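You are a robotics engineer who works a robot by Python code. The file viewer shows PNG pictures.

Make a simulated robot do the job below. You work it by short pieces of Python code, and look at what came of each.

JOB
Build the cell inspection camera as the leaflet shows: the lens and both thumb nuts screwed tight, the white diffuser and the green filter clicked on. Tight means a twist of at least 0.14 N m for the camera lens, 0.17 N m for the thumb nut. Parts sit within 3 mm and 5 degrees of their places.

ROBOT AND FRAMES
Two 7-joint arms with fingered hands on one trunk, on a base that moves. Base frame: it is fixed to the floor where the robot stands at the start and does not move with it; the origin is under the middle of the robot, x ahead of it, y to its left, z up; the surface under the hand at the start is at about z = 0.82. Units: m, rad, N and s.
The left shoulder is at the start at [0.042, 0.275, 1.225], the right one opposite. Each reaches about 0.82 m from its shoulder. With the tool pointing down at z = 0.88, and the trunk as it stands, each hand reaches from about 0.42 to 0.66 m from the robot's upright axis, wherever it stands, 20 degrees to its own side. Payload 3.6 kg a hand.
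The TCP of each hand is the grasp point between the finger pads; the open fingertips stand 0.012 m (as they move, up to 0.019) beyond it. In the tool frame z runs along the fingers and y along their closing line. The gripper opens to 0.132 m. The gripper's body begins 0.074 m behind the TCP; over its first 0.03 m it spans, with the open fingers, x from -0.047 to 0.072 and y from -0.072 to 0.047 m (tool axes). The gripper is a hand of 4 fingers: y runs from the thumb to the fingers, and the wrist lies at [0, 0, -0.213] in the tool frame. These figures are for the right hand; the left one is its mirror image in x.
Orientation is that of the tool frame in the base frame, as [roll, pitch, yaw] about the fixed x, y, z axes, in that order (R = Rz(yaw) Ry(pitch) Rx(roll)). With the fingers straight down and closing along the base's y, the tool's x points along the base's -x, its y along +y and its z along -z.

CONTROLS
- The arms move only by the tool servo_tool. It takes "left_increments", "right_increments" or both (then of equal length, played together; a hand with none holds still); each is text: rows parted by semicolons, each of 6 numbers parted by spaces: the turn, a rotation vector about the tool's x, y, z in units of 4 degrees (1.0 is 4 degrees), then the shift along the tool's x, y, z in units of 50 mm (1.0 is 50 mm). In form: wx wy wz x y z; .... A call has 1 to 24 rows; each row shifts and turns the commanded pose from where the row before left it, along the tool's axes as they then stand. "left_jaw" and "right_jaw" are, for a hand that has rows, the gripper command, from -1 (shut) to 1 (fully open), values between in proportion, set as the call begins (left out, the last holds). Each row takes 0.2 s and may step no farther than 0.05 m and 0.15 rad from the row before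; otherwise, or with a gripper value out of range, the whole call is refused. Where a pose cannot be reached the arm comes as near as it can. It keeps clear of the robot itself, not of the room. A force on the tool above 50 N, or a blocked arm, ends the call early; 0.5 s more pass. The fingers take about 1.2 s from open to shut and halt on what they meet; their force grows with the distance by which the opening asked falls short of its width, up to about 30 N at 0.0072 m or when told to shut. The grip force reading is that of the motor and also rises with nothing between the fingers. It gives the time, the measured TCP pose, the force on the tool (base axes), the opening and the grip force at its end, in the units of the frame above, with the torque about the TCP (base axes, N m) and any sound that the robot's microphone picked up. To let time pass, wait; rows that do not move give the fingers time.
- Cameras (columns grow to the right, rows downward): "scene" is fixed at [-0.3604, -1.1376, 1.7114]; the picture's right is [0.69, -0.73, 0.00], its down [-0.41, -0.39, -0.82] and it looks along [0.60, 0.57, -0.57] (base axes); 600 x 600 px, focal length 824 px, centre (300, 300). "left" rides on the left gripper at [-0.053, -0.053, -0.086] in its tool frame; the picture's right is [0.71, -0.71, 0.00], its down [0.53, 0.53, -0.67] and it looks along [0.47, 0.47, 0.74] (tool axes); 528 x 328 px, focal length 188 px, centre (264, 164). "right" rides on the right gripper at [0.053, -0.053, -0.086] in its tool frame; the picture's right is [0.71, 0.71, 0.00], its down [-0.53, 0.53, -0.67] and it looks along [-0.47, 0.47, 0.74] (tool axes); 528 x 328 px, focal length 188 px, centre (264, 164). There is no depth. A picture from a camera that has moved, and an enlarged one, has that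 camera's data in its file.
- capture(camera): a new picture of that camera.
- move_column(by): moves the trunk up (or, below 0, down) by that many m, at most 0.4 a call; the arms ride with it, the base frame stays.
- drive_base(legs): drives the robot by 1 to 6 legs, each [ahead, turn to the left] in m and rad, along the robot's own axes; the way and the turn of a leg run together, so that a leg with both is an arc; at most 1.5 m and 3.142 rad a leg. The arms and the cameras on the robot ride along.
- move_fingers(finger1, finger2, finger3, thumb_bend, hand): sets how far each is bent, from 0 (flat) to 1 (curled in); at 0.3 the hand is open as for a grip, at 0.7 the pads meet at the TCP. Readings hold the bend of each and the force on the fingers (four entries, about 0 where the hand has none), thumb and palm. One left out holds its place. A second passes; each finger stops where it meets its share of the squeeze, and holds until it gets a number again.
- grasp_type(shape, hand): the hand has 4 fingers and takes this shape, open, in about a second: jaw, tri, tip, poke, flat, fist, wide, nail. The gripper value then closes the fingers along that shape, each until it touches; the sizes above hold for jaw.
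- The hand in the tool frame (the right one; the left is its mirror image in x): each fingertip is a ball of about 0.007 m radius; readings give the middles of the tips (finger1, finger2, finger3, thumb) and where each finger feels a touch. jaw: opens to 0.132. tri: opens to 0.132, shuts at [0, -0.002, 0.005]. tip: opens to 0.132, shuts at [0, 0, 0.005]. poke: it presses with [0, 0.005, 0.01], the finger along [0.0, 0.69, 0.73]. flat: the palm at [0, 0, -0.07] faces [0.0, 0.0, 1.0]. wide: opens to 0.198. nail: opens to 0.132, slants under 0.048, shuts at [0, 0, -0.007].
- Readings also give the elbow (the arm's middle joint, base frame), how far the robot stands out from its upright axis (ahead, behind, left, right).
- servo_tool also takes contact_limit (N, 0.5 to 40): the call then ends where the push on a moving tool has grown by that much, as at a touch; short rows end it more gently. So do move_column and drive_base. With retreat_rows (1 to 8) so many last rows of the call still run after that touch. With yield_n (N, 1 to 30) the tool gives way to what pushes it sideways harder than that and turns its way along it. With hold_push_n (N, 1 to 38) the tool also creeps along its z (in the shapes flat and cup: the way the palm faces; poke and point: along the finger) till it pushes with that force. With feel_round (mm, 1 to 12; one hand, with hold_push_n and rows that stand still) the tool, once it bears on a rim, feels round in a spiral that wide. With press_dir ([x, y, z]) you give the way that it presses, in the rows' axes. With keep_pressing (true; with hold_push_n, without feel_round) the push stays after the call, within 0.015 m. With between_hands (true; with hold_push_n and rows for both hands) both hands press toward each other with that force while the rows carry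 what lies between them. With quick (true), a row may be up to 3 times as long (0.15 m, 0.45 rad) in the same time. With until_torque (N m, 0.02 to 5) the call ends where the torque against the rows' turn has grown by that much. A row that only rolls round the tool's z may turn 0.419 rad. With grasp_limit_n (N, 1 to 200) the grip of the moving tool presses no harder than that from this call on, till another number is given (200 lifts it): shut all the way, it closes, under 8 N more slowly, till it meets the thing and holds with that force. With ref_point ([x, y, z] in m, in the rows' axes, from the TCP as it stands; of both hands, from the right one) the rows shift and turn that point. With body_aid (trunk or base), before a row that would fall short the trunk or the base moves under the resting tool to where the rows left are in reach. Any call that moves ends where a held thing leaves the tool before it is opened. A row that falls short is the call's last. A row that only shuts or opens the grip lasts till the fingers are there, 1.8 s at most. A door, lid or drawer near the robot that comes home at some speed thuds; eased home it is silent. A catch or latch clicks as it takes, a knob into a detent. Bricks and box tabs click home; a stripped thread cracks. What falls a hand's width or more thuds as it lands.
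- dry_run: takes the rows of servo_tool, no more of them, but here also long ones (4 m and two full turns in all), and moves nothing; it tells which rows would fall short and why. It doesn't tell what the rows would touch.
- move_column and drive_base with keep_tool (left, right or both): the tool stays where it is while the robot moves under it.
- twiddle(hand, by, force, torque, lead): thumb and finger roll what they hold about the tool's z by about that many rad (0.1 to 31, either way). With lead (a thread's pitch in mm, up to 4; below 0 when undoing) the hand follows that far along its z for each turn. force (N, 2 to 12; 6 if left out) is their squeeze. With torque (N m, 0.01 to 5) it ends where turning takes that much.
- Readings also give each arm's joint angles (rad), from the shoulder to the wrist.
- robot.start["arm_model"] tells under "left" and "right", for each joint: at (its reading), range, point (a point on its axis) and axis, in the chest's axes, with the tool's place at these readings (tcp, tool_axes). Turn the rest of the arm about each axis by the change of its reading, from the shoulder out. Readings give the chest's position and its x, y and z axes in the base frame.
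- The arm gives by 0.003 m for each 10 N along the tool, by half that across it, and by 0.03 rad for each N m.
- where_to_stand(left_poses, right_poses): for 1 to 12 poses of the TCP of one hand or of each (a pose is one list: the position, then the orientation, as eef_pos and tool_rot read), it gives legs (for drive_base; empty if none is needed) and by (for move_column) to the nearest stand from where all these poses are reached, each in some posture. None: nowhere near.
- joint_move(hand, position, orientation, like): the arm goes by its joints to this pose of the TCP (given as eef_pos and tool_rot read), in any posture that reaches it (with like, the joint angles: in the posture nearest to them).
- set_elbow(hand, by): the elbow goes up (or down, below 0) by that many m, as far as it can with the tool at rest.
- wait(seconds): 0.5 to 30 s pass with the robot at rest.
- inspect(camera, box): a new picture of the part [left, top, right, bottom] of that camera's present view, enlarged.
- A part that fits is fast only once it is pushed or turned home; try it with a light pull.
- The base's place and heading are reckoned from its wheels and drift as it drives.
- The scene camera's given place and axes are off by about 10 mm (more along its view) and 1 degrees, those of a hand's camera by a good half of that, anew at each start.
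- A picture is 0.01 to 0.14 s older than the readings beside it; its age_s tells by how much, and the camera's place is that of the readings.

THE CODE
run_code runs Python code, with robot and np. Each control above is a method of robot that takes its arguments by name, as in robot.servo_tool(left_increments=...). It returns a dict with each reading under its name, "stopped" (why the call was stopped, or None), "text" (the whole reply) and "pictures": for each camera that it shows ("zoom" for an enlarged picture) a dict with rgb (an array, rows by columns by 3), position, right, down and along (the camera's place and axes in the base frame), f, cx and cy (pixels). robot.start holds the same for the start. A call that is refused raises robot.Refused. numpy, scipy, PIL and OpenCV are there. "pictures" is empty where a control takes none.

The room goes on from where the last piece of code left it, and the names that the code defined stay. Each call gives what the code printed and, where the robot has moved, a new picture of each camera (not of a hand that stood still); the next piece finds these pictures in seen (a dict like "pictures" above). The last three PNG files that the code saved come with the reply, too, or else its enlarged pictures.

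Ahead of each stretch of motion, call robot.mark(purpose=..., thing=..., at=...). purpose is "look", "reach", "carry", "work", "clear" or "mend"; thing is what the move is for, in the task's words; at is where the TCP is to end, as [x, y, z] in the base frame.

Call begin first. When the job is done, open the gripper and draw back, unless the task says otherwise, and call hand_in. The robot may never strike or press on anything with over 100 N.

Request:
begin()

```text
The code runs in /workdir/runs/start0.
t: 0.0
left_eef_pos: [0.3487, -0.0617, 1.0615]
left_tool_rot: [-3.141, 0.0, -3.141]
left_force: [-0.2, 0.2, 0.0]
left_ft_torque: [-0.02, -0.01, -0.02]
left_opening: 0.1321
left_grip_force: 0.1
left_shape: jaw
left_bend: [0.3, 0.3, 0.3, 0.3]
left_finger forces: [0.1, 0.1, 0.1, 0.1, 0.0, 0.1]
left_fingertips: [[-0.073, -0.0001, 0.0054], [0.0, 0.0727, 0.0052], [0.0726, 0.0, 0.0047], [0.0002, -0.073, 0.0056]]
left_joint angles: [1.932, 0.335, -1.461, 1.616, -1.234, 1.37, 0.052]
left_elbow: [0.3361, 0.2249, 1.3213]
right_eef_pos: [0.3107, -0.4415, 1.1478]
right_tool_rot: [3.141, 0.0, 3.14]
right_force: [0.0, -0.9, 0.1]
right_ft_torque: [-0.01, 0.0, 0.02]
right_opening: 0.1323
right_grip_force: 0.0
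right_shape: jaw
right_bend: [0.3, 0.3, 0.3, 0.3]
right_finger forces: [0.1, 0.0, 0.0, 0.0, 0.0, 0.0]
right_fingertips: [[0.0722, -0.0005, 0.0051], [0.0001, 0.072, 0.0049], [-0.072, -0.0003, 0.005], [0.0002, -0.0732, 0.0048]]
right_joint angles: [0.225, 2.182, -0.058, 2.049, -0.955, 1.443, 1.993]
right_elbow: [0.0376, -0.5365, 1.3793]
trunk travel left (down, up): [-0.475, 0.201]
robot x, y, heading: [-0.0033, 0.001, 0.001]
stands out: [0.43, 0.25, 0.344, 0.615]
chest position: [0.0039, -0.0005, 1.1987]
chest axes: [[0.9999, 0.0, -0.0155], [0.0, 1.0, 0.0001], [0.0155, -0.0001, 0.9999]]
at 0 s; pictures: scene, right, left
```

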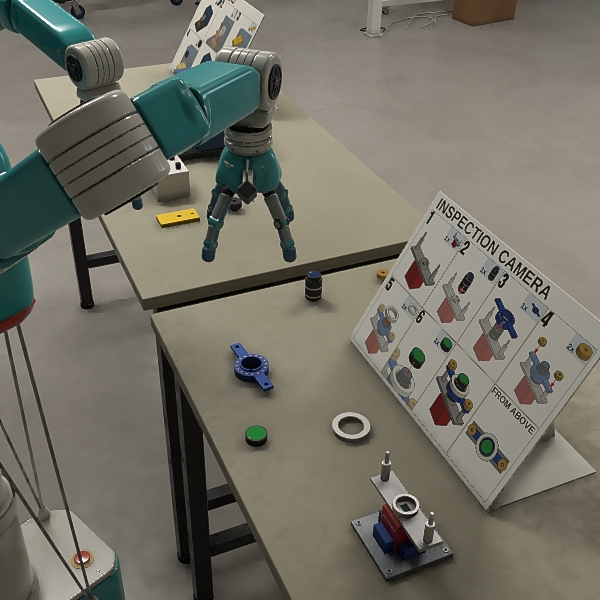

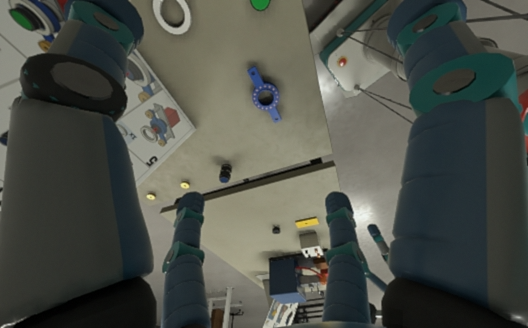

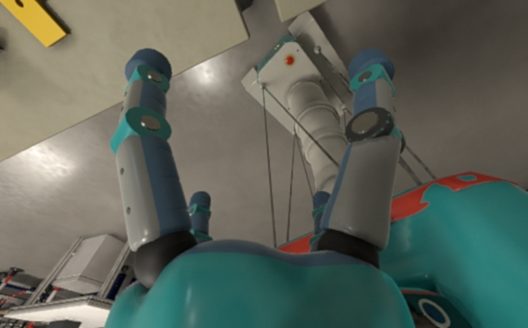

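```python
from PIL import Image
import json
print(robot.start.keys())
for k,v in robot.start['pictures'].items():
    print(k,{a:(b if a!='rgb' else b.shape) for a,b in v.items()})
print(robot.start['arm_model'])
r=robot.inspect(camera='scene',box=[340,180,600,440])
Image.fromarray(r['pictures']['zoom']['rgb']).save('a.png')
print(r['text'])
r=robot.inspect(camera='scene',box=[345,290,565,510])
Image.fromarray(r['pictures']['zoom']['rgb']).save('b.png')
r=robot.inspect(camera='scene',box=[330,440,480,590])
Image.fromarray(r['pictures']['zoom']['rgb']).save('c.png')
```

```text
dict_keys(['stopped', 'text', 't', 'left_eef_pos', 'left_tool_rot', 'left_force', 'left_ft_torque', 'left_opening', 'left_grip_force', 'left_shape', 'left_bend', 'left_finger forces', 'left_fingertips', 'left_joint angles', 'left_elbow', 'right_eef_pos', 'right_tool_rot', 'right_force', 'right_ft_torque', 'right_opening', 'right_grip_force', 'right_shape', 'right_bend', 'right_finger forces', 'right_fingertips', 'right_joint angles', 'right_elbow', 'trunk travel left (down, up)', 'robot x, y, heading', 'stands out', 'chest position', 'chest axes', 'pictures', 'arm_model'])
scene {'position': array([-0.3604, -1.1376,  1.7114]), 'right': array([ 0.6882, -0.7255,  0.    ]), 'down': array([-0.4107, -0.3896, -0.8243]), 'along': array([ 0.5981,  0.5673, -0.5661]), 'f': 824.2, 'cx': 300.0, 'cy': 300.0, 'age_s': 0.035, 'rgb': (600, 600, 3)}
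right {'position': array([ 0.2597, -0.4943,  1.2311]), 'right': array([-0.7065,  0.7077,  0.0012]), 'down': array([0.5269, 0.5249, 0.6685]), 'along': array([ 0.4724,  0.473 , -0.7436]), 'f': 188.2, 'cx': 264.0, 'cy': 164.0, 'age_s': 0.031, 'rgb': (328, 528, 3)}
left {'position': array([ 0.4018, -0.1151,  1.1476]), 'right': array([-7.078e-01, -7.064e-01,  1.000e-04]), 'down': array([-0.5248,  0.526 ,  0.6692]), 'along': array([-0.4728,  0.4736, -0.7431]), 'f': 188.2, 'cx': 264.0, 'cy': 164.0, 'age_s': 0.041, 'rgb': (328, 528, 3)}
{'left': {'at': [1.93156, 0.33528, -1.46102, 1.61583, -1.2336, 1.37078, 0.05184], 'range': [[-1.15192, 2.96706], [-0.40143, 2.56563], [-2.56563, 2.56563], [0.03491, 2.51327], [-2.86234, 2.86234], [-2.00713, 2.00713], [-3.00197, 3.00197]], 'point': [[0.0192, 0.2147, 0.0015], [0.038, 0.2746, 0.0275], [0.1255, 0.268, 0.0601], [0.3295, 0.224, 0.1307], [0.3523, 0.1304, 0.1222], [0.3429, -0.0613, 0.0832], [0.3438, -0.0613, 0.0282]], 'axis': [[0.0002, -0.9554, -0.2955], [-0.3536, -0.2764, 0.8936], [-0.9348, 0.0705, -0.3481], [0.3551, 0.1698, -0.9193], [0.0477, 0.9788, 0.1993], [0.9985, -0.052, 0.0162], [-0.0162, 0.0002, 0.9999]], 'slides': [False, False, False, False, False, False, False], 'tcp': [0.3464, -0.0613, -0.1296], 'tool_axes': [[-0.9999, 0.0003, -0.0162], [0.0003, 1.0, -0.0002], [0.0162, -0.0002, -0.9999]]}, 'right': {'at': [0.2248, 2.18219, -0.05829, 2.04902, -0.954, 1.44391, 1.99317], 'range': [[-1.15192, 2.96706], [-0.40143, 2.56563], [-2.56563, 2.56563], [0.03491, 2.51327], [-2.86234, 2.86234], [-2.00713, 2.00713], [-3.00197, 3.00197]], 'point': [[0.0192, -0.2145, 0.0015], [0.0236, -0.2824, 0.002], [0.0172, -0.3592, 0.055], [0.031, -0.5376, 0.1837], [0.1259, -0.5209, 0.1902], [0.3035, -0.4412, 0.1682], [0.3043, -0.4412, 0.1132]], 'axis': [[-0.0002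, -0.9553, 0.2956], [-0.9747, -0.0659, -0.2136], [-0.0687, -0.8211, 0.5667], [-0.1556, 0.5699, 0.8069], [0.9065, 0.4069, -0.1126], [-0.4101, 0.912, -0.0063], [0.0155, 0.0001, -0.9999]], 'slides': [False, False, False, False, False, False, False], 'tcp': [0.3068, -0.4412, -0.0447], 'tool_axes': [[-0.9999, -0.0002, -0.0155], [-0.0002, 1.0, 0.0001], [0.0155, 0.0001, -0.9999]]}}
2.31 times; it has an f, cx and cy of its own
at 0 s; pictures: a.png, b.png, c.png
```

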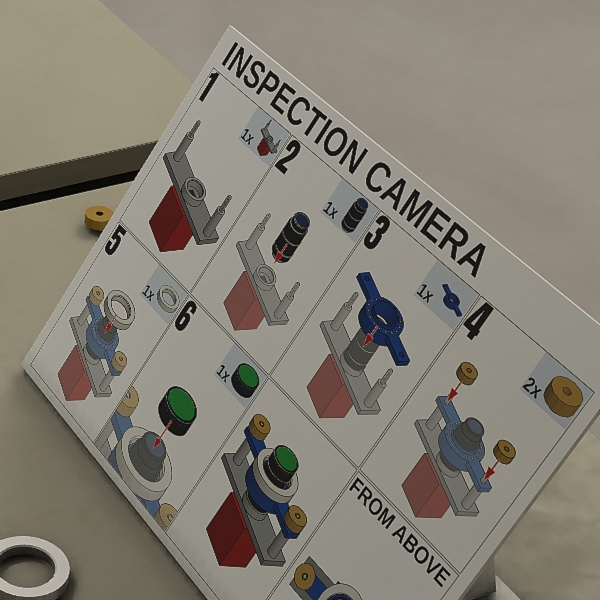

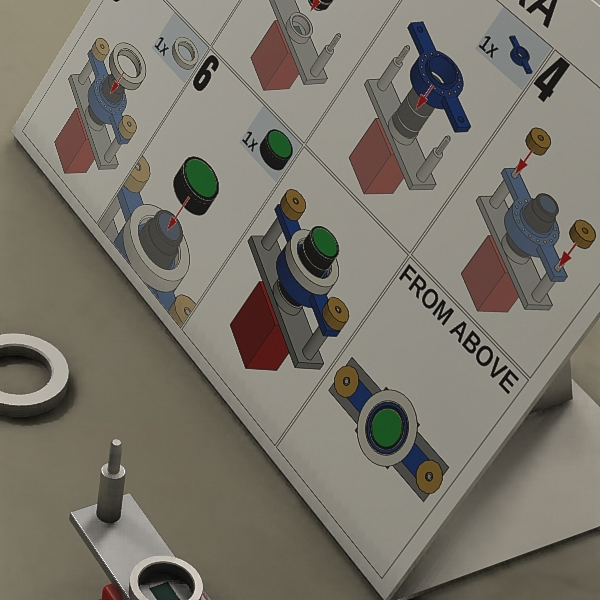

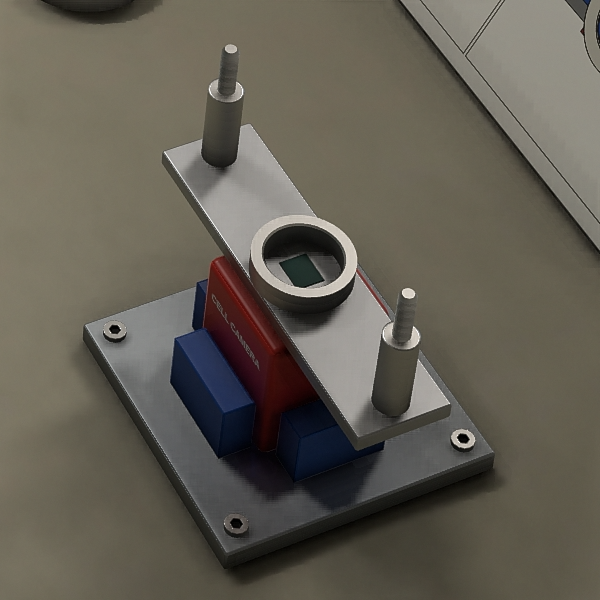

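```python
def zoom(cam,box,name=None):
    r=robot.inspect(camera=cam,box=box)
    p=r['pictures']['zoom']
    if name: Image.fromarray(p['rgb']).save(name)
    return p
zA=zoom('scene',[210,330,310,430],'a.png')
zB=zoom('scene',[290,240,400,350],'b.png')
zC=zoom('scene',[235,365,385,515],'c.png')
for z in (zA,zB,zC): print({a:(b if a!='rgb' else b.shape) for a,b in z.items()})
```

```text
{'position': array([-0.3604, -1.1376,  1.7114]), 'right': array([ 0.6882, -0.7255,  0.    ]), 'down': array([-0.4107, -0.3896, -0.8243]), 'along': array([ 0.5981,  0.5673, -0.5661]), 'f': 4945.5, 'cx': 540.0, 'cy': -180.0, 'age_s': 0.035, 'rgb': (600, 600, 3)}
{'position': array([-0.3604, -1.1376,  1.7114]), 'right': array([ 0.6882, -0.7255,  0.    ]), 'down': array([-0.4107, -0.3896, -0.8243]), 'along': array([ 0.5981,  0.5673, -0.5661]), 'f': 4495.9, 'cx': 54.5, 'cy': 327.3, 'age_s': 0.035, 'rgb': (600, 600, 3)}
{'position': array([-0.3604, -1.1376,  1.7114]), 'right': array([ 0.6882, -0.7255,  0.    ]), 'down': array([-0.4107, -0.3896, -0.8243]), 'along': array([ 0.5981,  0.5673, -0.5661]), 'f': 3297.0, 'cx': 260.0, 'cy': -260.0, 'age_s': 0.035, 'rgb': (600, 600, 3)}
at 0 s; pictures: a.png, b.png, c.png
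```

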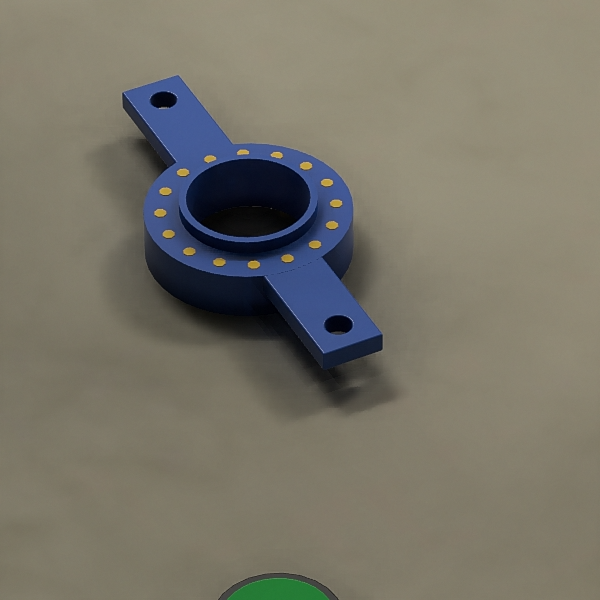

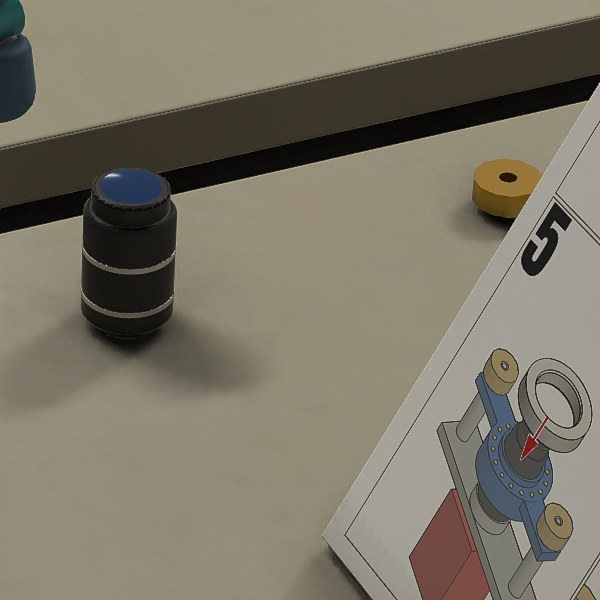

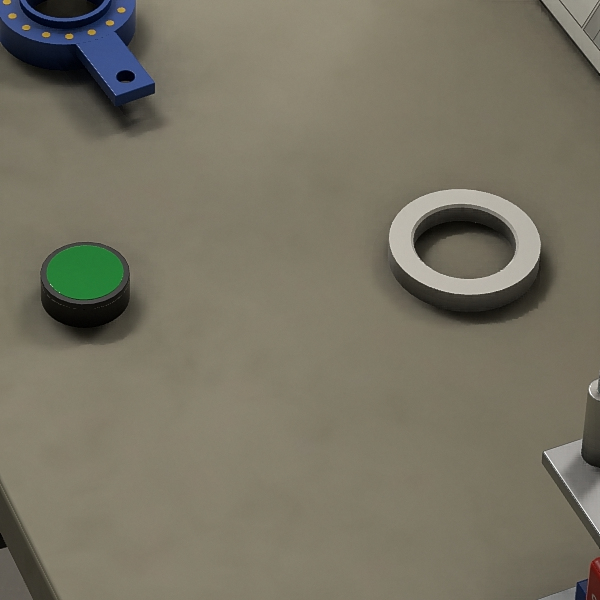

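```python
zD=zoom('right',[130,130,260,230],'a.png')
zE=zoom('right',[130,0,330,130],'b.png')
zF=zoom('scene',[400,205,520,325],'c.png')
for z in (zD,zE): print({a:(b if a!='rgb' else b.shape) for a,b in z.items()})
```

```text
{'position': array([ 0.2597, -0.4943,  1.2311]), 'right': array([-0.7065,  0.7077,  0.0012]), 'down': array([0.5269, 0.5249, 0.6685]), 'along': array([ 0.4724,  0.473 , -0.7436]), 'f': 617.3, 'cx': 490.3, 'cy': 111.5, 'age_s': 0.031, 'rgb': (328, 528, 3)}
{'position': array([ 0.2597, -0.4943,  1.2311]), 'right': array([-0.7065,  0.7077,  0.0012]), 'down': array([0.5269, 0.5249, 0.6685]), 'along': array([ 0.4724,  0.473 , -0.7436]), 'f': 474.8, 'cx': 349.8, 'cy': 413.8, 'age_s': 0.031, 'rgb': (328, 528, 3)}
at 0 s; pictures: a.png, b.png, c.png
```

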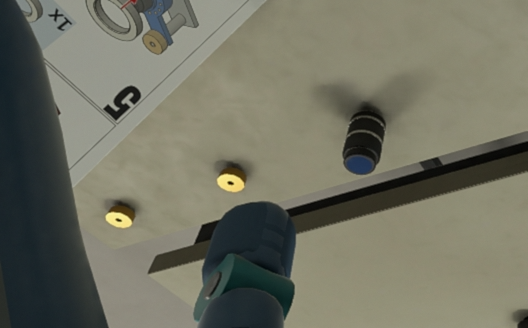

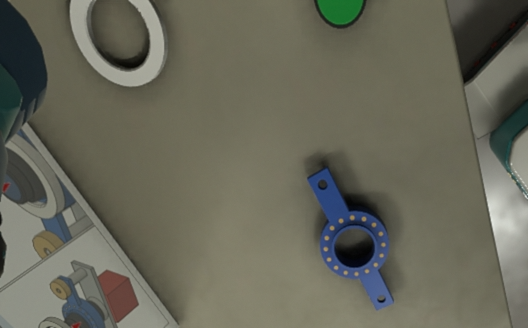

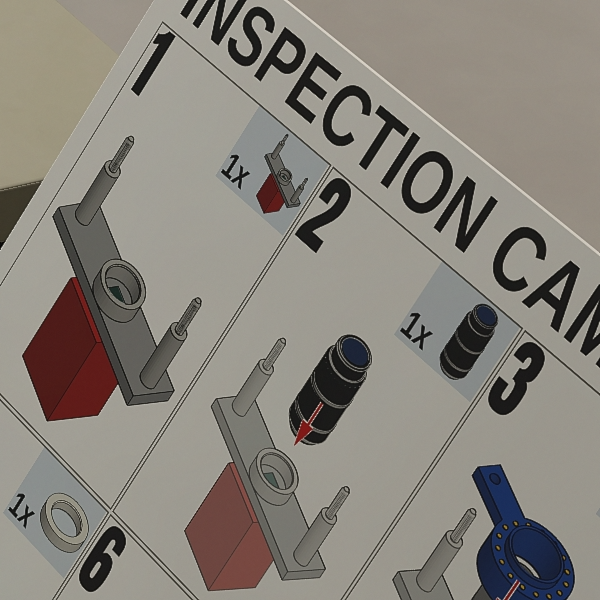

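```python
from scipy.spatial.transform import Rotation as Rot
np.set_printoptions(precision=4,suppress=True,linewidth=150)
def ray(p,u,v):
    d=p['along']+p['right']*(u-p['cx'])/p['f']+p['down']*(v-p['cy'])/p['f']
    return np.array(p['position']),d/np.linalg.norm(d)
def onz(p,u,v,z):
    o,d=ray(p,u,v); return o+d*(z-o[2])/d[2]
def proj(p,X):
    d=np.array(X)-p['position']; z=d@p['along']
    return np.array([p['cx']+p['f']*(d@p['right'])/z,p['cy']+p['f']*(d@p['down'])/z])
def tri(*obs):
    A=np.zeros((3,3));b=np.zeros(3);rs=[]
    for p,u,v in obs:
        o,d=ray(p,u,v);M=np.eye(3)-np.outer(d,d);A+=M;b+=M@o;rs.append((o,M))
    X=np.linalg.solve(A,b)
    return X,[round(float(np.linalg.norm(M@(X-o))),4) for o,M in rs]
S0=robot.start['pictures']['scene'];R0=robot.start['pictures']['right']
zG=zoom('scene',[330,440,480,590])
print('lens top',tri((zB,131,186),(zD,360,165)))
print('nut1',tri((zB,508,177),(zD,231,182)))
print('hole far',tri((zA,163,100),(zE,381,299)))
print('hole near',tri((zA,339,324),(zE,322,185)))
print('diff',tri((zC,465,241),(zE,118,35)))
for n,p,u,v,z in [('lens base',zB,128,320,.82),('nut1',zD,231,182,.83),('nut2',zD,120,216,.83),('filter',zC,85,272,.835),('diff',zC,465,241,.83),('mount',zG,303,253,.88),('post1',zG,231,49,.92),('post2',zG,408,293,.92),('basecorner',zG,228,568,.82),('bc2',zG,494,468,.82),('bc3',zG,84,340,.82)]:
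    print(n,onz(p,u,v,z))
for n,(u,v) in dict(l1=(350,341),l2=(487,511),l3=(596,471),tab1=(152,316),tab2=(290,599)).items(): print(n,onz(S0,u,v,.82))
st=robot.start
Rr=Rot.from_euler('xyz',st['right_tool_rot']).as_matrix()
for t in st['right_fingertips']:
    X=np.array(st['right_eef_pos'])+Rr@np.array(t); print(X,proj(S0,X),proj(R0,X))
zoom('scene',[190,150,310,270],'a.png');
```

```text
lens top (array([ 0.5097, -0.3514,  0.9649]), [0.0067, 0.0067])
nut1 (array([ 0.6569, -0.3811,  0.9093]), [0.0016, 0.0016])
hole far (array([ 0.3669, -0.3264,  0.8711]), [0.0164, 0.0164])
hole near (array([ 0.3362, -0.4245,  0.8694]), [0.0148, 0.0148])
diff (array([ 0.3633, -0.5718,  0.8623]), [0.012, 0.012])
lens base [ 0.6024 -0.2599  0.82  ]
nut1 [ 0.7579 -0.3527  0.83  ]
nut2 [ 0.8859 -0.407   0.83  ]
filter [ 0.2605 -0.457   0.835 ]
diff [ 0.3771 -0.5473  0.83  ]
mount [ 0.2719 -0.729   0.88  ]
post1 [ 0.2957 -0.677   0.92  ]
post2 [ 0.251  -0.7819  0.92  ]
basecorner [ 0.1969 -0.7619  0.82  ]
bc2 [ 0.2874 -0.8011  0.82  ]
bc3 [ 0.2352 -0.6688  0.82  ]
l1 [ 0.5491 -0.3977  0.82  ]
l2 [ 0.3842 -0.7901  0.82  ]
l3 [ 0.5587 -0.8644  0.82  ]
tab1 [ 0.354 -0.081  0.82 ]
tab2 [ 0.0937 -0.6896  0.82  ]
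[ 0.2385 -0.4419  1.1427] [229.0068 263.0084] [385.4768  64.0666]
[ 0.3107 -0.3695  1.1429] [232.1565 224.4028] [330.0417 206.3468]
[ 0.3827 -0.4419  1.1428] [304.7416 223.6608] [200.7409 206.1623]
[ 0.3104 -0.5147  1.143 ] [307.4404 262.0154] [145.316   62.8148]
at 0 s; pictures: a.png
```

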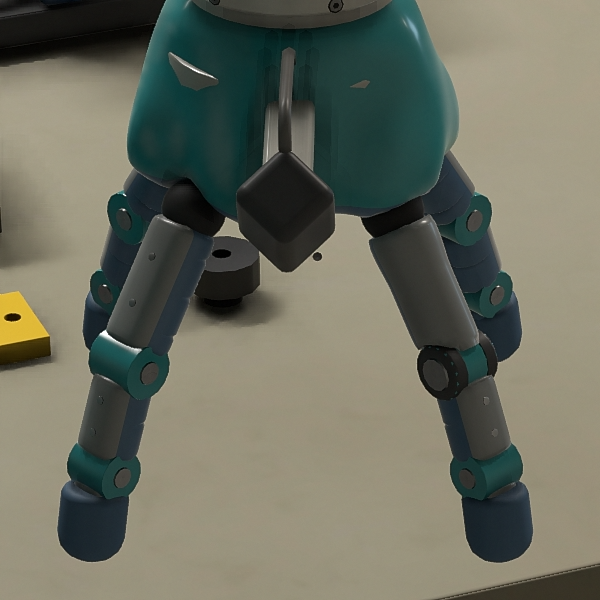

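```python
import cv2, pickle
def zc(cam,u,v,s=6,name=None):
    W,H=(600,600) if cam=='scene' else (528,328)
    w,h=W/s,H/s
    l=min(max(u-w/2,0),W-w);t=min(max(v-h/2,0),H-h)
    return zoom(cam,[int(round(l)),int(round(t)),int(round(l+w)),int(round(t+h))],name)
def sheet(ps,name,cols=2):
    ims=[p['rgb'] if isinstance(p,dict) else p for p in ps]
    h=max(i.shape[0] for i in ims);w=max(i.shape[1] for i in ims)
    rows=(len(ims)+cols-1)//cols
    o=np.zeros((rows*h,cols*w,3),np.uint8)
    for k,i in enumerate(ims):
        o[(k//cols)*h:(k//cols)*h+i.shape[0],(k%cols)*w:(k%cols)*w+i.shape[1]]=i
    Image.fromarray(o).save(name)
P0={}
P0['r_ring']=zc('right',265,95,5)
P0['r_lens']=zc('right',215,178,5)
P0['r_nut']=zc('right',168,190,6)
P0['r_diff']=zc('right',172,20,5)
P0['r_tab']=zc('right',310,165,5)
P0['r_far']=zc('right',295,230,5)
sheet([P0[k] for k in ['r_ring','r_lens','r_nut','r_diff','r_tab','r_far']],'a.png')
P0['s_tab']=zc('scene',175,300,6)
P0['s_far']=zc('scene',175,200,6)
P0['s_lens']=zc('scene',345,300,6)
P0['s_fix']=zc('scene',405,495,6)
sheet([P0[k] for k in ['s_tab','s_far','s_lens','s_fix']],'b.png')
for k,z in P0.items(): print(k,z['f'],z['cx'],z['cy'],z['rgb'].shape)
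```

```text
r_ring 935.3 259.0 506.9 (328, 528, 3)
r_lens 935.3 507.5 94.4 (328, 528, 3)
r_nut 1129.2 840.0 8.0 (328, 528, 3)
r_diff 935.3 721.2 815.0 (328, 528, 3)
r_tab 935.3 35.4 159.0 (328, 528, 3)
r_far 935.3 109.9 -164.0 (328, 528, 3)
s_tab 4945.5 1050.0 300.0 (600, 600, 3)
s_far 4945.5 1050.0 900.0 (600, 600, 3)
s_lens 4945.5 30.0 300.0 (600, 600, 3)
s_fix 4945.5 -330.0 -870.0 (600, 600, 3)
at 0 s; pictures: a.png, b.png
```

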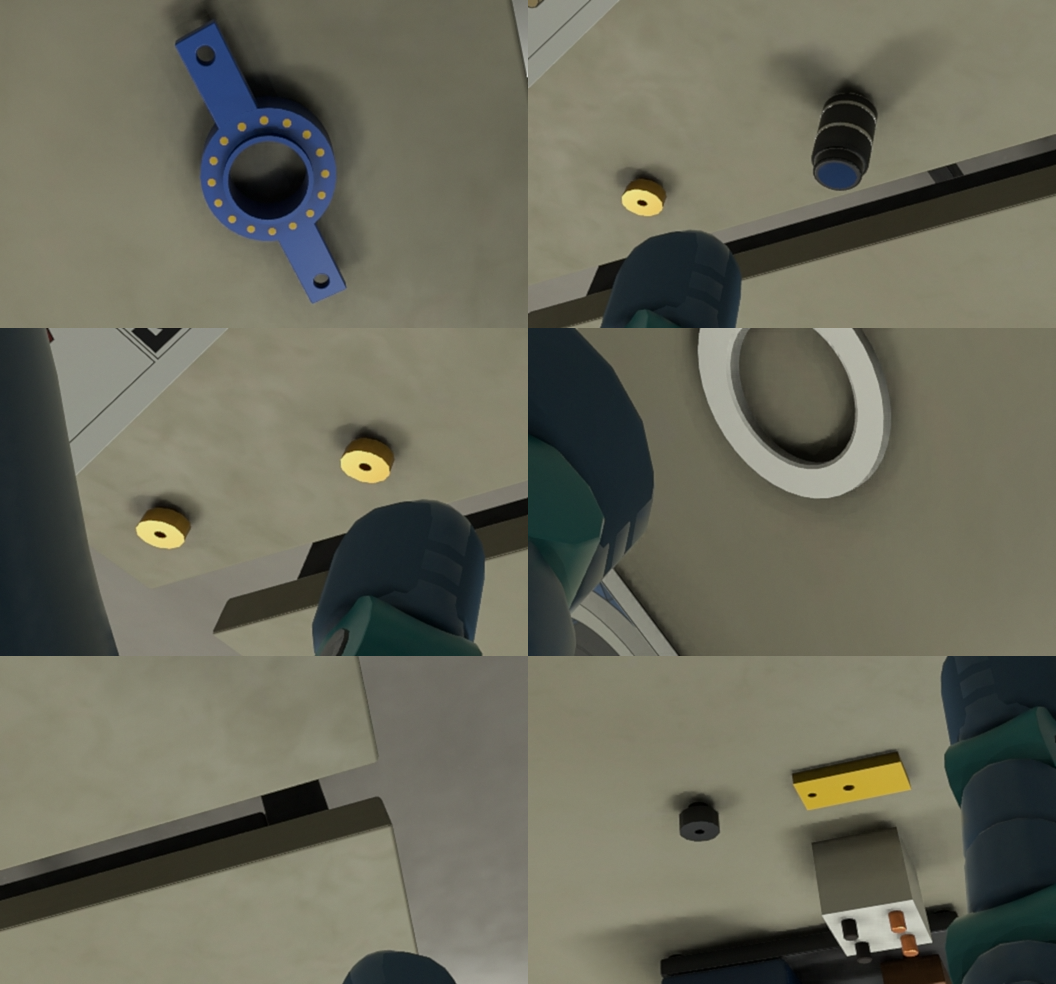

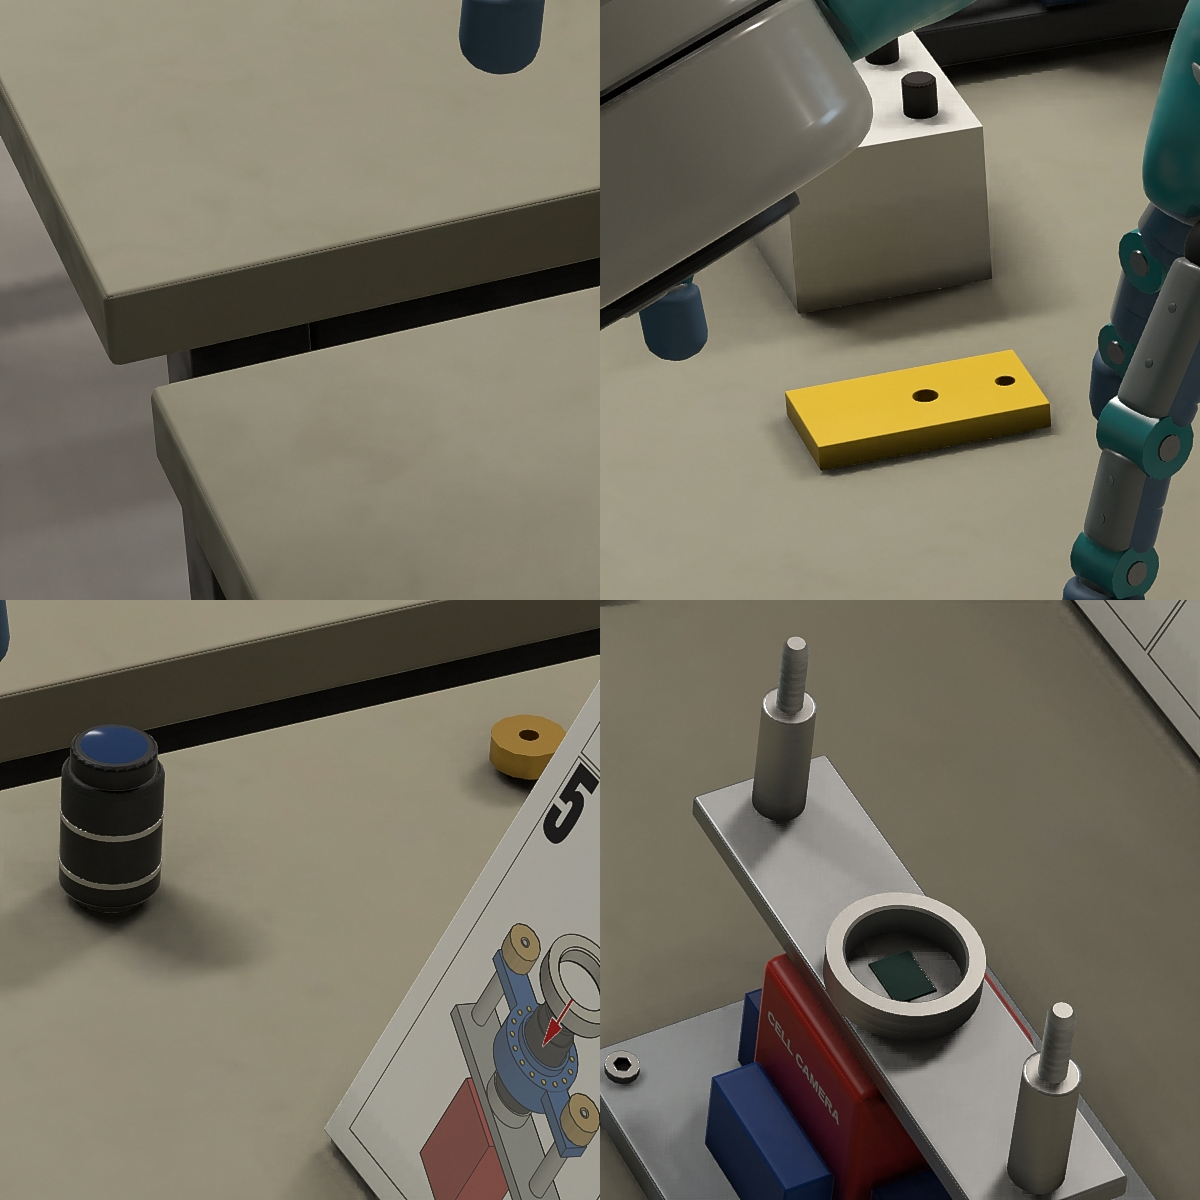

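```python
from scipy.optimize import least_squares
zH=zoom('scene',[190,150,310,270])
def lite(p): return {k:v for k,v in p.items() if k!='rgb'}
CAL={'scene':np.zeros(6),'right':np.zeros(6)}
def corr(p,c):
    # c: rotvec (cam axes), shift (cam axes)
    Rm=np.stack([p['right'],p['down'],p['along']],1)
    u,_,vt=np.linalg.svd(Rm);Rm=u@vt
    R2=Rm@Rot.from_rotvec(c[:3]).as_matrix()
    q=dict(p);q['position']=np.array(p['position'])+Rm@c[3:6]
    q['right'],q['down'],q['along']=R2[:,0],R2[:,1],R2[:,2]
    return q
OBS=[] # (name,cam,pic,u,v,sigma px)
def ob(n,cam,p,u,v,s=1.5): OBS.append((n,cam,lite(p),u,v,s))
ob('hn','right',P0['r_ring'],205.5,55);ob('hf','right',P0['r_ring'],321,280)
ob('hn','scene',zA,339,324);ob('hf','scene',zA,163,100)
ob('lens','right',P0['r_lens'],309,174);ob('lens','scene',P0['s_lens'],114,146)
ob('nut1','right',P0['r_nut'],365,139);ob('nut1','scene',P0['s_lens'],528,135)
ob('nut2','right',P0['r_nut'],160,206.5)
ob('tc1','right',P0['r_tab'],377,106,3);ob('tc1','scene',P0['s_tab'],157,390,4)
ob('tc2','right',P0['r_tab'],390,170,3);ob('tc2','scene',P0['s_tab'],108,297,4)
ob('tc3','right',P0['r_nut'],155,259,3)
ob('y1','right',P0['r_far'],320.5,132);ob('y1','scene',P0['s_far'],325,395)
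ob('y2','right',P0['r_far'],284,139);ob('y2','scene',P0['s_far'],405,381)
ob('bn','right',P0['r_far'],172,175);ob('bn','scene',zH,220,254)
ob('tipmid','scene',zH,295.5,532,3)
KNOWN={'tipmid':(np.array([0.2745,-0.4783,1.1429]),0.0015)}
ZP={'tc1':(0.82,0.004),'tc2':(0.82,0.004),'tc3':(0.82,0.004),'nut2':(0.835,0.005),'nut1':(0.835,0.005)}
SAMEZ=[('hn','hf',0.0003),('y1','y2',0.0003),('nut1','nut2',0.0003),('tc1','tc3',0.001)]
PTS={}
def bundle(verbose=True,extra=None):
    names=sorted({o[0] for o in OBS})
    for n in names:
        if n not in PTS:
            oo=[o for o in OBS if o[0]==n]
            if n in KNOWN: PTS[n]=KNOWN[n][0].copy()
            elif len(oo)>1: PTS[n]=tri(*[(corr(o[2],CAL[o[1]]),o[3],o[4]) for o in oo])[0]
            else: PTS[n]=onz(corr(oo[0][2],CAL[oo[0][1]]),oo[0][3],oo[0][4],0.83)
    x0=np.concatenate([CAL['scene'],CAL['right']]+[PTS[n] for n in names])
    def res(x):
        c={'scene':x[:6],'right':x[6:12]};P={n:x[12+3*i:15+3*i] for i,n in enumerate(names)}
        r=[]
        for n,cam,p,u,v,s in OBS: r+=list((proj(corr(p,c[cam]),P[n])-[u,v])/s)
        r+=list(x[:6]/[.0175,.0175,.0175,.01,.01,.02])+list(x[6:12]/[.01,.01,.01,.005,.005,.01])
        for n,(X,s) in KNOWN.items():
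            if n in P: r+=list((P[n]-X)/s)
        for n,(z,s) in ZP.items():
            if n in P: r.append((P[n][2]-z)/s)
        for a,b,s in SAMEZ:
            if a in P and b in P: r.append((P[a][2]-P[b][2])/s)
        if extra: r+=list(extra(P))
        return np.array(r)
    s=least_squares(res,x0,x_scale=0.01,loss='soft_l1',f_scale=2)
    x=s.x;CAL['scene']=x[:6];CAL['right']=x[6:12]
    sd=np.sqrt(np.diag(np.linalg.pinv(s.jac.T@s.jac)))
    for i,n in enumerate(names): PTS[n]=x[12+3*i:15+3*i]
    if verbose:
        print('cost',s.cost);print('scene',x[:6],sd[:6]);print('right',x[6:12],sd[6:12])
        for i,n in enumerate(names):
            print(n,PTS[n],sd[12+3*i:15+3*i],[np.round(s.fun[2*k:2*k+2]*o[5],1).tolist() for k,o in enumerate(OBS) if o[0]==n])
bundle()
```

```text
cost 1.843742065024026
scene [-0.0092  0.0181 -0.0102  0.0061 -0.0019 -0.0077] [0.0061 0.0069 0.0078 0.0076 0.0069 0.0164]
right [-0.0031 -0.0009  0.003   0.      0.0024  0.0036] [0.0063 0.0066 0.0087 0.0022 0.0031 0.0065]
bn [0.7546 0.0728 0.8342] [0.0695 0.0782 0.0558] [[-0.0, 0.2], [-0.0, 0.1]]
hf [ 0.3926 -0.3198  0.8377] [0.0051 0.0053 0.0031] [[0.8, 0.1], [0.5, 0.1]]
hn [ 0.3585 -0.4246  0.8377] [0.0048 0.0049 0.0031] [[-0.3, -0.0], [-0.2, -0.0]]
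lens [ 0.6061 -0.3027  0.8787] [0.0068 0.0059 0.004 ] [[-0.3, 0.3], [-0.2, 0.2]]
nut1 [ 0.7566 -0.3513  0.8352] [0.0076 0.006  0.0033] [[0.2, -0.2], [0.1, -0.1]]
nut2 [ 0.8888 -0.4041  0.8352] [0.0103 0.0067 0.0033] [[0.0, -0.0]]
tc1 [ 0.3616 -0.1219  0.8204] [0.0053 0.0061 0.0026] [[-1.2, -0.4], [-1.1, -0.3]]
tc2 [ 0.3823 -0.0722  0.8202] [0.0056 0.007  0.0034] [[0.0, 0.2], [0.0, 0.2]]
tc3 [ 0.9656 -0.3815  0.8204] [0.0128 0.0073 0.0026] [[-0.0, -0.0]]
tipmid [ 0.2743 -0.4783  1.1426] [0.0015 0.0015 0.0015] [[0.1, -0.4]]
y1 [0.6279 0.1126 0.8302] [0.0129 0.0182 0.0115] [[0.0, -0.0], [0.0, -0.0]]
y2 [0.6552 0.1    0.8302] [0.0133 0.018  0.0115] [[-0.0, -0.1], [-0.0, -0.0]]
at 0 s; pictures: 023_zoom.png
```

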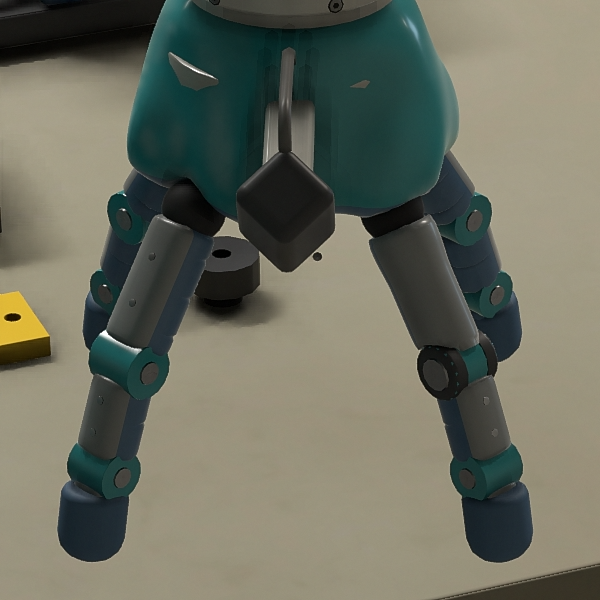

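```python
cs=lambda p:corr(p,CAL['scene']); cr=lambda p:corr(p,CAL['right'])
F=cs(P0['s_fix']);G=cs(zG)
for z in np.arange(0.90,0.96,0.01):
    a=onz(F,197,44,z);b=onz(F,462,411,z);print(round(z,3),a,b,np.linalg.norm(a-b),(a+b)/2)
for n,u,v,z in [('b1',228,568,.82),('b2',494,468,.82),('b3',84,340,.82)]: print(n,onz(G,u,v,z))
for z in (0.826,0.828,0.83):
    print(z,[onz(G,u,v,z) for u,v in [(115,330),(237,524),(463,438)]])
for z in np.arange(0.87,0.92,0.01): print(round(z,3),onz(F,305,352,z),np.linalg.norm(onz(F,225,352,z)-onz(F,386,352,z)),np.linalg.norm(onz(F,243,352,z)-onz(F,367,352,z)))
S=cs(S0)
for n,(u,v) in dict(l1=(350,341),l2=(487,511),l3=(596,471)).items(): print(n,onz(S,u,v,.82))
C=cs(zC)
print('filter',onz(C,85.5,272,.836),np.linalg.norm(onz(C,41,272,.836)-onz(C,130,272,.836)))
print('diff',onz(C,465,241,.83),np.linalg.norm(onz(C,389,241,.83)-onz(C,541,241,.83)),np.linalg.norm(onz(C,413,241,.83)-onz(C,517,241,.83)))
A=cs(zA)
print('ring',np.linalg.norm(onz(A,144,210,.838)-onz(A,353,210,.838)),np.linalg.norm(onz(A,180,200,.842)-onz(A,318,200,.842)),np.linalg.norm(onz(A,187,200,.842)-onz(A,311,200,.842)))
L=cs(P0['s_lens'])
print('lens',np.linalg.norm(onz(L,70,146,.879)-onz(L,158,146,.879)),np.linalg.norm(onz(L,61,180,.868)-onz(L,165,180,.868)))
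print('nut',np.linalg.norm(onz(L,490,135,.835)-onz(L,528,135,.835))*2)
print('leaf top',tri((S,440,191),(cr(R0),0,0)))
```

```text
0.9 [ 0.3225 -0.6955  0.9   ] [ 0.2768 -0.802   0.9   ] 0.11587929185427892 [ 0.2997 -0.7488  0.9   ]
0.91 [ 0.3142 -0.701   0.91  ] [ 0.269  -0.8062  0.91  ] 0.11446141915723353 [ 0.2916 -0.7536  0.91  ]
0.92 [ 0.3058 -0.7065  0.92  ] [ 0.2612 -0.8104  0.92  ] 0.11304354646018817 [ 0.2835 -0.7585  0.92  ]
0.93 [ 0.2975 -0.7121  0.93  ] [ 0.2534 -0.8146  0.93  ] 0.11162567376314257 [ 0.2754 -0.7633  0.93  ]
0.94 [ 0.2891 -0.7176  0.94  ] [ 0.2456 -0.8188  0.94  ] 0.1102078010660971 [ 0.2674 -0.7682  0.94  ]
0.95 [ 0.2808 -0.7231  0.95  ] [ 0.2378 -0.823   0.95  ] 0.10878992836905155 [ 0.2593 -0.7731  0.95  ]
b1 [ 0.2074 -0.7921  0.82  ]
b2 [ 0.2988 -0.8317  0.82  ]
b3 [ 0.2456 -0.6999  0.82  ]
0.826 [array([ 0.2521, -0.7078,  0.826 ]), array([ 0.2187, -0.7863,  0.826 ]), array([ 0.2973, -0.8196,  0.826 ])]
0.828 [array([ 0.2507, -0.7088,  0.828 ]), array([ 0.2174, -0.7871,  0.828 ]), array([ 0.2958, -0.8203,  0.828 ])]
0.83 [array([ 0.2494, -0.7097,  0.83  ]), array([ 0.2161, -0.7879,  0.83  ]), array([ 0.2943, -0.821 ,  0.83  ])]
0.87 [ 0.2897 -0.7545  0.87  ] 0.03578270763179382 0.027559216100813633
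0.88 [ 0.282  -0.7591  0.88  ] 0.0353603810253664 0.02723394752887042
0.89 [ 0.2743 -0.7637  0.89  ] 0.03493805441893937 0.026908678956927366
0.9 [ 0.2667 -0.7683  0.9   ] 0.03451572781251194 0.026583410384984074
0.91 [ 0.259  -0.7729  0.91  ] 0.034093401206084596 0.026258141813040942
0.92 [ 0.2513 -0.7776  0.92  ] 0.03367107459965757 0.02593287324109773
l1 [ 0.5586 -0.4344  0.82  ]
l2 [ 0.3963 -0.8214  0.82  ]
l3 [ 0.5736 -0.8969  0.82  ]
filter [ 0.2693 -0.4918  0.836 ] 0.033629904292825356
diff [ 0.3873 -0.5805  0.83  ] 0.05882446491721644 0.04024830992112656
ring 0.058058267021205145 0.03825997999503048 0.03437853164185549
lens 0.027266359228758898 0.032313504261353126
nut 0.02500362650760925
leaf top (array([ 0.4093, -0.61  ,  1.1671]), [0.0855, 0.0855])
at 0 s; pictures: none, as the robot has not moved
```

```python
pi=np.pi
def pose(x,y,z,yaw): return [x,y,z,pi,0,yaw]
T={'lens':(0.606,-0.303,0.86),'ring':(0.3755,-0.372,0.83),'filter':(0.269,-0.492,0.83),'diff':(0.387,-0.58,0.826),'nut1':(0.757,-0.351,0.83),'nut2':(0.889,-0.404,0.83),'mount':(0.27,-0.767,0.93),'mountH':(0.27,-0.767,1.02),'p1':(0.291,-0.716,0.93),'p2':(0.248,-0.818,0.93),'p2H':(0.248,-0.818,0.99)}
for k,v in T.items():
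    r=robot.where_to_stand(right_poses=[pose(*v,pi)]);print(k,r['text'])
for ks in (['lens','ring','filter','diff','mount','mountH','p1','p2','p2H'],['lens','ring','filter','diff','mount','mountH','p1','p2','p2H','nut1'],list(T),['nut1','nut2'],['nut1','nut2','p1','p2']):
    r=robot.where_to_stand(right_poses=[pose(*T[k],pi) for k in ks]);print(ks,r['text'])
for k in ('lens','nut1','nut2'):
    r=robot.where_to_stand(left_poses=[pose(*T[k],pi)]);print('left',k,r['text'])
zoom('scene',[0,330,270,600],'a.png');zoom('left',[200,0,400,200],'b.png');
```

```text
lens legs: [[0.0, 0.524]]
by: 0.0
ring legs: []
by: 0.0
filter legs: []
by: 0.0
diff legs: []
by: -0.1
nut1 legs: [[0.0, 0.541], [0.4373, 0.0], [0.0, -0.541]]
by: 0.0
nut2 legs: [[0.0, -1.19], [0.4039, 0.0], [0.0, 2.238]]
by: -0.1
mount legs: [[0.0, -1.571], [0.075, 0.0], [0.0, 1.571]]
by: 0.0
mountH legs: [[0.0, -1.571], [0.075, 0.0], [0.0, 1.571]]
by: 0.0
p1 legs: [[0.075, 0.0]]
by: 0.0
p2 legs: [[0.0, -0.785], [0.1061, 0.0], [0.0, 0.785]]
by: 0.0
p2H legs: [[0.0, -0.785], [0.1061, 0.0], [0.0, 0.785]]
by: 0.0
['lens', 'ring', 'filter', 'diff', 'mount', 'mountH', 'p1', 'p2', 'p2H'] legs: [[0.0, -0.785], [0.1061, 0.0], [0.0, 0.785]]
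by: 0.0
['lens', 'ring', 'filter', 'diff', 'mount', 'mountH', 'p1', 'p2', 'p2H', 'nut1'] legs: [[0.0, -1.19], [0.4039, 0.0], [0.0, 2.238]]
by: 0.1
['lens', 'ring', 'filter', 'diff', 'nut1', 'nut2', 'mount', 'mountH', 'p1', 'p2', 'p2H'] legs: [[0.0, -1.19], [0.4039, 0.0], [0.0, 2.238]]
by: 0.1
['nut1', 'nut2'] legs: [[0.0, -1.19], [0.4039, 0.0], [0.0, 2.238]]
by: -0.1
['nut1', 'nut2', 'p1', 'p2'] legs: [[0.0, -1.19], [0.4039, 0.0], [0.0, 2.238]]
by: -0.1
left lens legs: [[0.0, -1.374], [0.3824, 0.0], [0.0, 1.112]]
by: 0.0
left nut1 legs: [[0.0, -1.19], [0.4039, 0.0], [0.0, 0.667]]
by: -0.1
left nut2 legs: [[0.0, -1.19], [0.4039, 0.0], [0.0, 0.143]]
by: -0.1
at 0 s; pictures: scene, a.png, b.png
```

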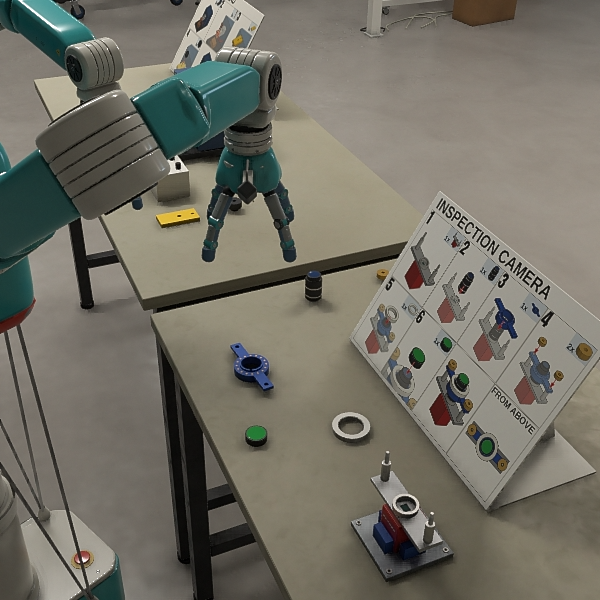

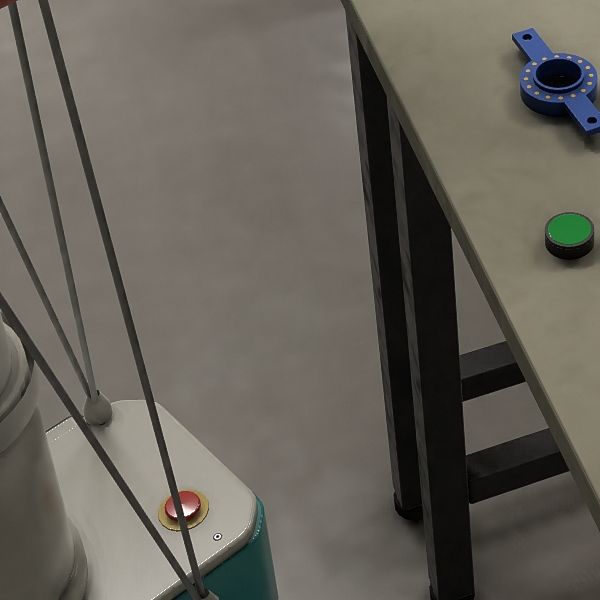

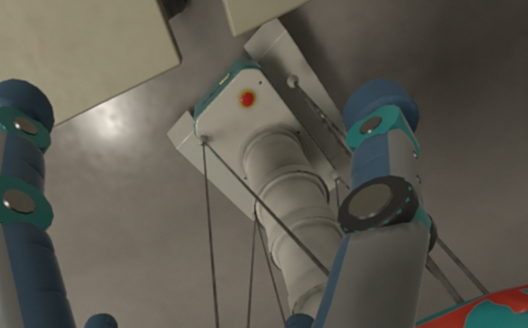

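```python
L0=robot.start['pictures']['left']
zl=zoom('left',[230,0,390,130]);zr=zoom('right',[300,0,460,130])
zs=zoom('scene',[0,450,150,600],'b.png');zt=zoom('scene',[0,200,200,400],'c.png')
sheet([zl,zr],'a.png')
for z in (zl,zr,zs,zt): print(z['f'],z['cx'],z['cy'])
```

```text
474.8 147.9 413.8
474.8 -28.7 413.8
3297.0 1200.0 -600.0
2472.7 900.0 300.0
at 0 s; pictures: b.png, c.png, a.png
```

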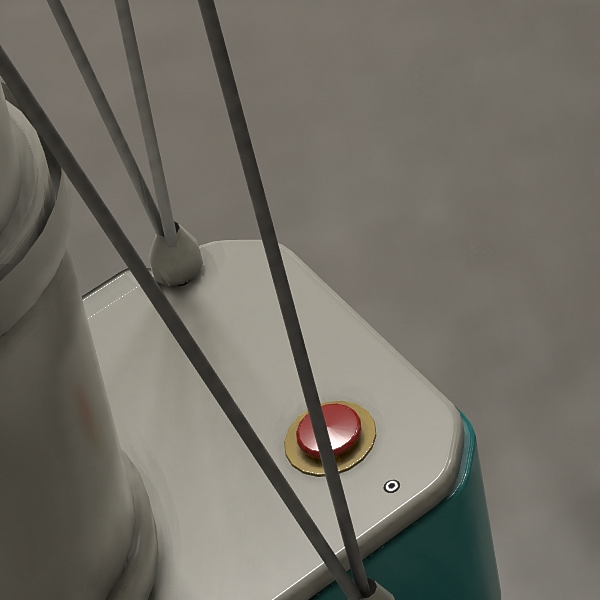

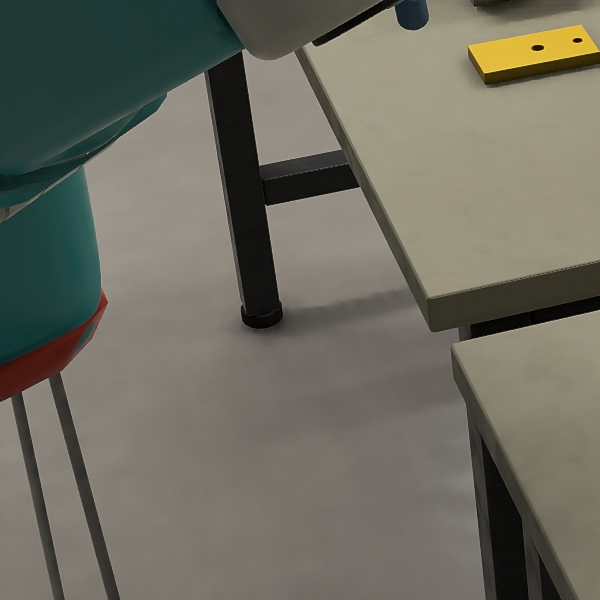

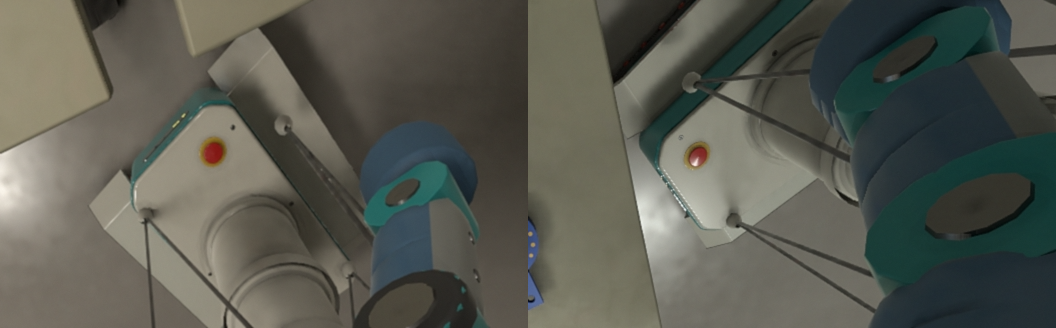

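```python
ZS=cs(zs);ZR=cr(zr);ZT=cs(zt)
print('estop',tri((ZS,329,430),(zl,213,153),(ZR,170,155)))
print('ballL',tri((ZS,176,256),(zl,147,215),(ZR,206,220)))
print('ballR',tri((ZS,372,600),(zl,283,125),(ZR,165,82)))
for z in (0.0,0.1,0.15,0.2,0.25):
    print(z,'fenderR',onz(zl,258,28,z),onz(zl,209,72,z),'fenderL',onz(zl,90,207,z),onz(zl,122,171,z),'R',onz(ZR,85,80,z),onz(ZR,180,247,z))
print('tri fender', tri((zl,90,207),(ZR,180,247)),tri((zl,209,72),(ZR,98,135)))
U=np.array([0.9656-0.3616,-0.3815+0.1219]);U/=np.linalg.norm(U);V=np.array([U[1],-U[0]]);O=np.array([0.3616,-0.1219])
uv=lambda X:np.array([(np.array(X[:2])-O)@U,(np.array(X[:2])-O)@V])
xy=lambda u,v:O+u*U+v*V
print(U,V,np.degrees(np.arctan2(U[1],U[0])))
for n,(u,v) in dict(legLfar=(87,305),legL=(186,561),legR=(204,600)).items():
    X=onz(S,u,v,0.0);print(n,X,uv(X))
for k,v in T.items(): print(k,uv(v))
print('robot',uv([0,0]))
# trunk bottom: ray closest to robot axis
for (u,v) in [(106,295),(55,378),(0,400)]:
    o,d=ray(ZT,u,v)
    for z in (0.8,0.85,0.9,0.95): print((u,v),o+d*(z-o[2])/d[2],end=' ')
    print()
```

```text
estop (array([ 0.1688, -0.0465,  0.2312]), [0.0033, 0.0039, 0.006])
ballL (array([0.1776, 0.1095, 0.2391]), [0.0016, 0.0017, 0.0031])
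ballR (array([ 0.1193, -0.1574,  0.2395]), [0.0043, 0.0054, 0.0085])
0.0 fenderR [ 0.2141 -0.22    0.    ] [ 0.2274 -0.1113  0.    ] fenderL [0.2266 0.2517 0.    ] [0.2265 0.142  0.    ] R [ 0.1968 -0.2099  0.    ] [0.2371 0.2682 0.    ]
0.1 fenderR [ 0.2304 -0.2108  0.1   ] [ 0.2426 -0.1116  0.1   ] fenderL [0.2419 0.2197 0.1   ] [0.2417 0.1196 0.1   ] R [ 0.2022 -0.2328  0.1   ] [0.2392 0.2065 0.1   ]
0.15 fenderR [ 0.2386 -0.2063  0.15  ] [ 0.2502 -0.1118  0.15  ] fenderL [0.2495 0.2037 0.15  ] [0.2494 0.1084 0.15  ] R [ 0.2049 -0.2442  0.15  ] [0.2402 0.1756 0.15  ]
0.2 fenderR [ 0.2468 -0.2017  0.2   ] [ 0.2578 -0.112   0.2   ] fenderL [0.2572 0.1877 0.2   ] [0.257  0.0972 0.2   ] R [ 0.2075 -0.2557  0.2   ] [0.2412 0.1447 0.2   ]
0.25 fenderR [ 0.255  -0.1971  0.25  ] [ 0.2654 -0.1121  0.25  ] fenderL [0.2648 0.1718 0.25  ] [0.2647 0.086  0.25  ] R [ 0.2102 -0.2671  0.25  ] [0.2423 0.1138 0.25  ]
tri fender (array([0.2371, 0.2317, 0.0603]), [0.0014, 0.0014]) (array([ 0.2353, -0.1127,  0.0317]), [0.0033, 0.0033])
[ 0.9187 -0.3949] [-0.3949 -0.9187] -23.258097173858914
legLfar [0.9004 1.0243 0.    ] [ 0.0424 -1.2658]
legL [ 0.4269 -0.068   0.    ] [ 0.0387 -0.0753]
legR [ 0.3836 -0.1841  0.    ] [0.0448 0.0484]
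lens [0.2961 0.0699]
ring [0.1115 0.2243]
filter [0.0611 0.3766]
diff [0.2042 0.4108]
nut1 [0.4537 0.0543]
nut2 [0.5959 0.0509]
mount [0.1706 0.6288]
mountH [0.1706 0.6288]
p1 [0.1697 0.5737]
p2 [0.1705 0.6844]
p2H [0.1705 0.6844]
robot [-0.3803  0.0308]
(106, 295) [0.2571 0.1023 0.8   ] (106, 295) [0.2234 0.0343 0.85  ] (106, 295) [ 0.1898 -0.0338  0.9   ] (106, 295) [ 0.1562 -0.1018  0.95  ] 
(55, 378) [0.1866 0.0473 0.8   ] (55, 378) [ 0.1568 -0.0177  0.85  ] (55, 378) [ 0.127  -0.0828  0.9   ] (55, 378) [ 0.0972 -0.1478  0.95  ] 
(0, 400) [0.1516 0.0513 0.8   ] (0, 400) [ 0.1237 -0.014   0.85  ] (0, 400) [ 0.0958 -0.0792  0.9   ] (0, 400) [ 0.0679 -0.1445  0.95  ]
at 0 s; pictures: none, as the robot has not moved
```

```python
zl2=zoom('left',[220,30,528,328],'a.png');zr2=zoom('right',[320,0,528,130],'b.png');zs2=zoom('scene',[0,120,300,420],'c.png')
for z in (zl2,zr2,zs2): print(z['f'],z['cx'],z['cy'])
```

```text
207.1 237.4 147.5
474.8 -138.1 413.8
1648.5 600.0 360.0
at 0 s; pictures: a.png, b.png, c.png
```

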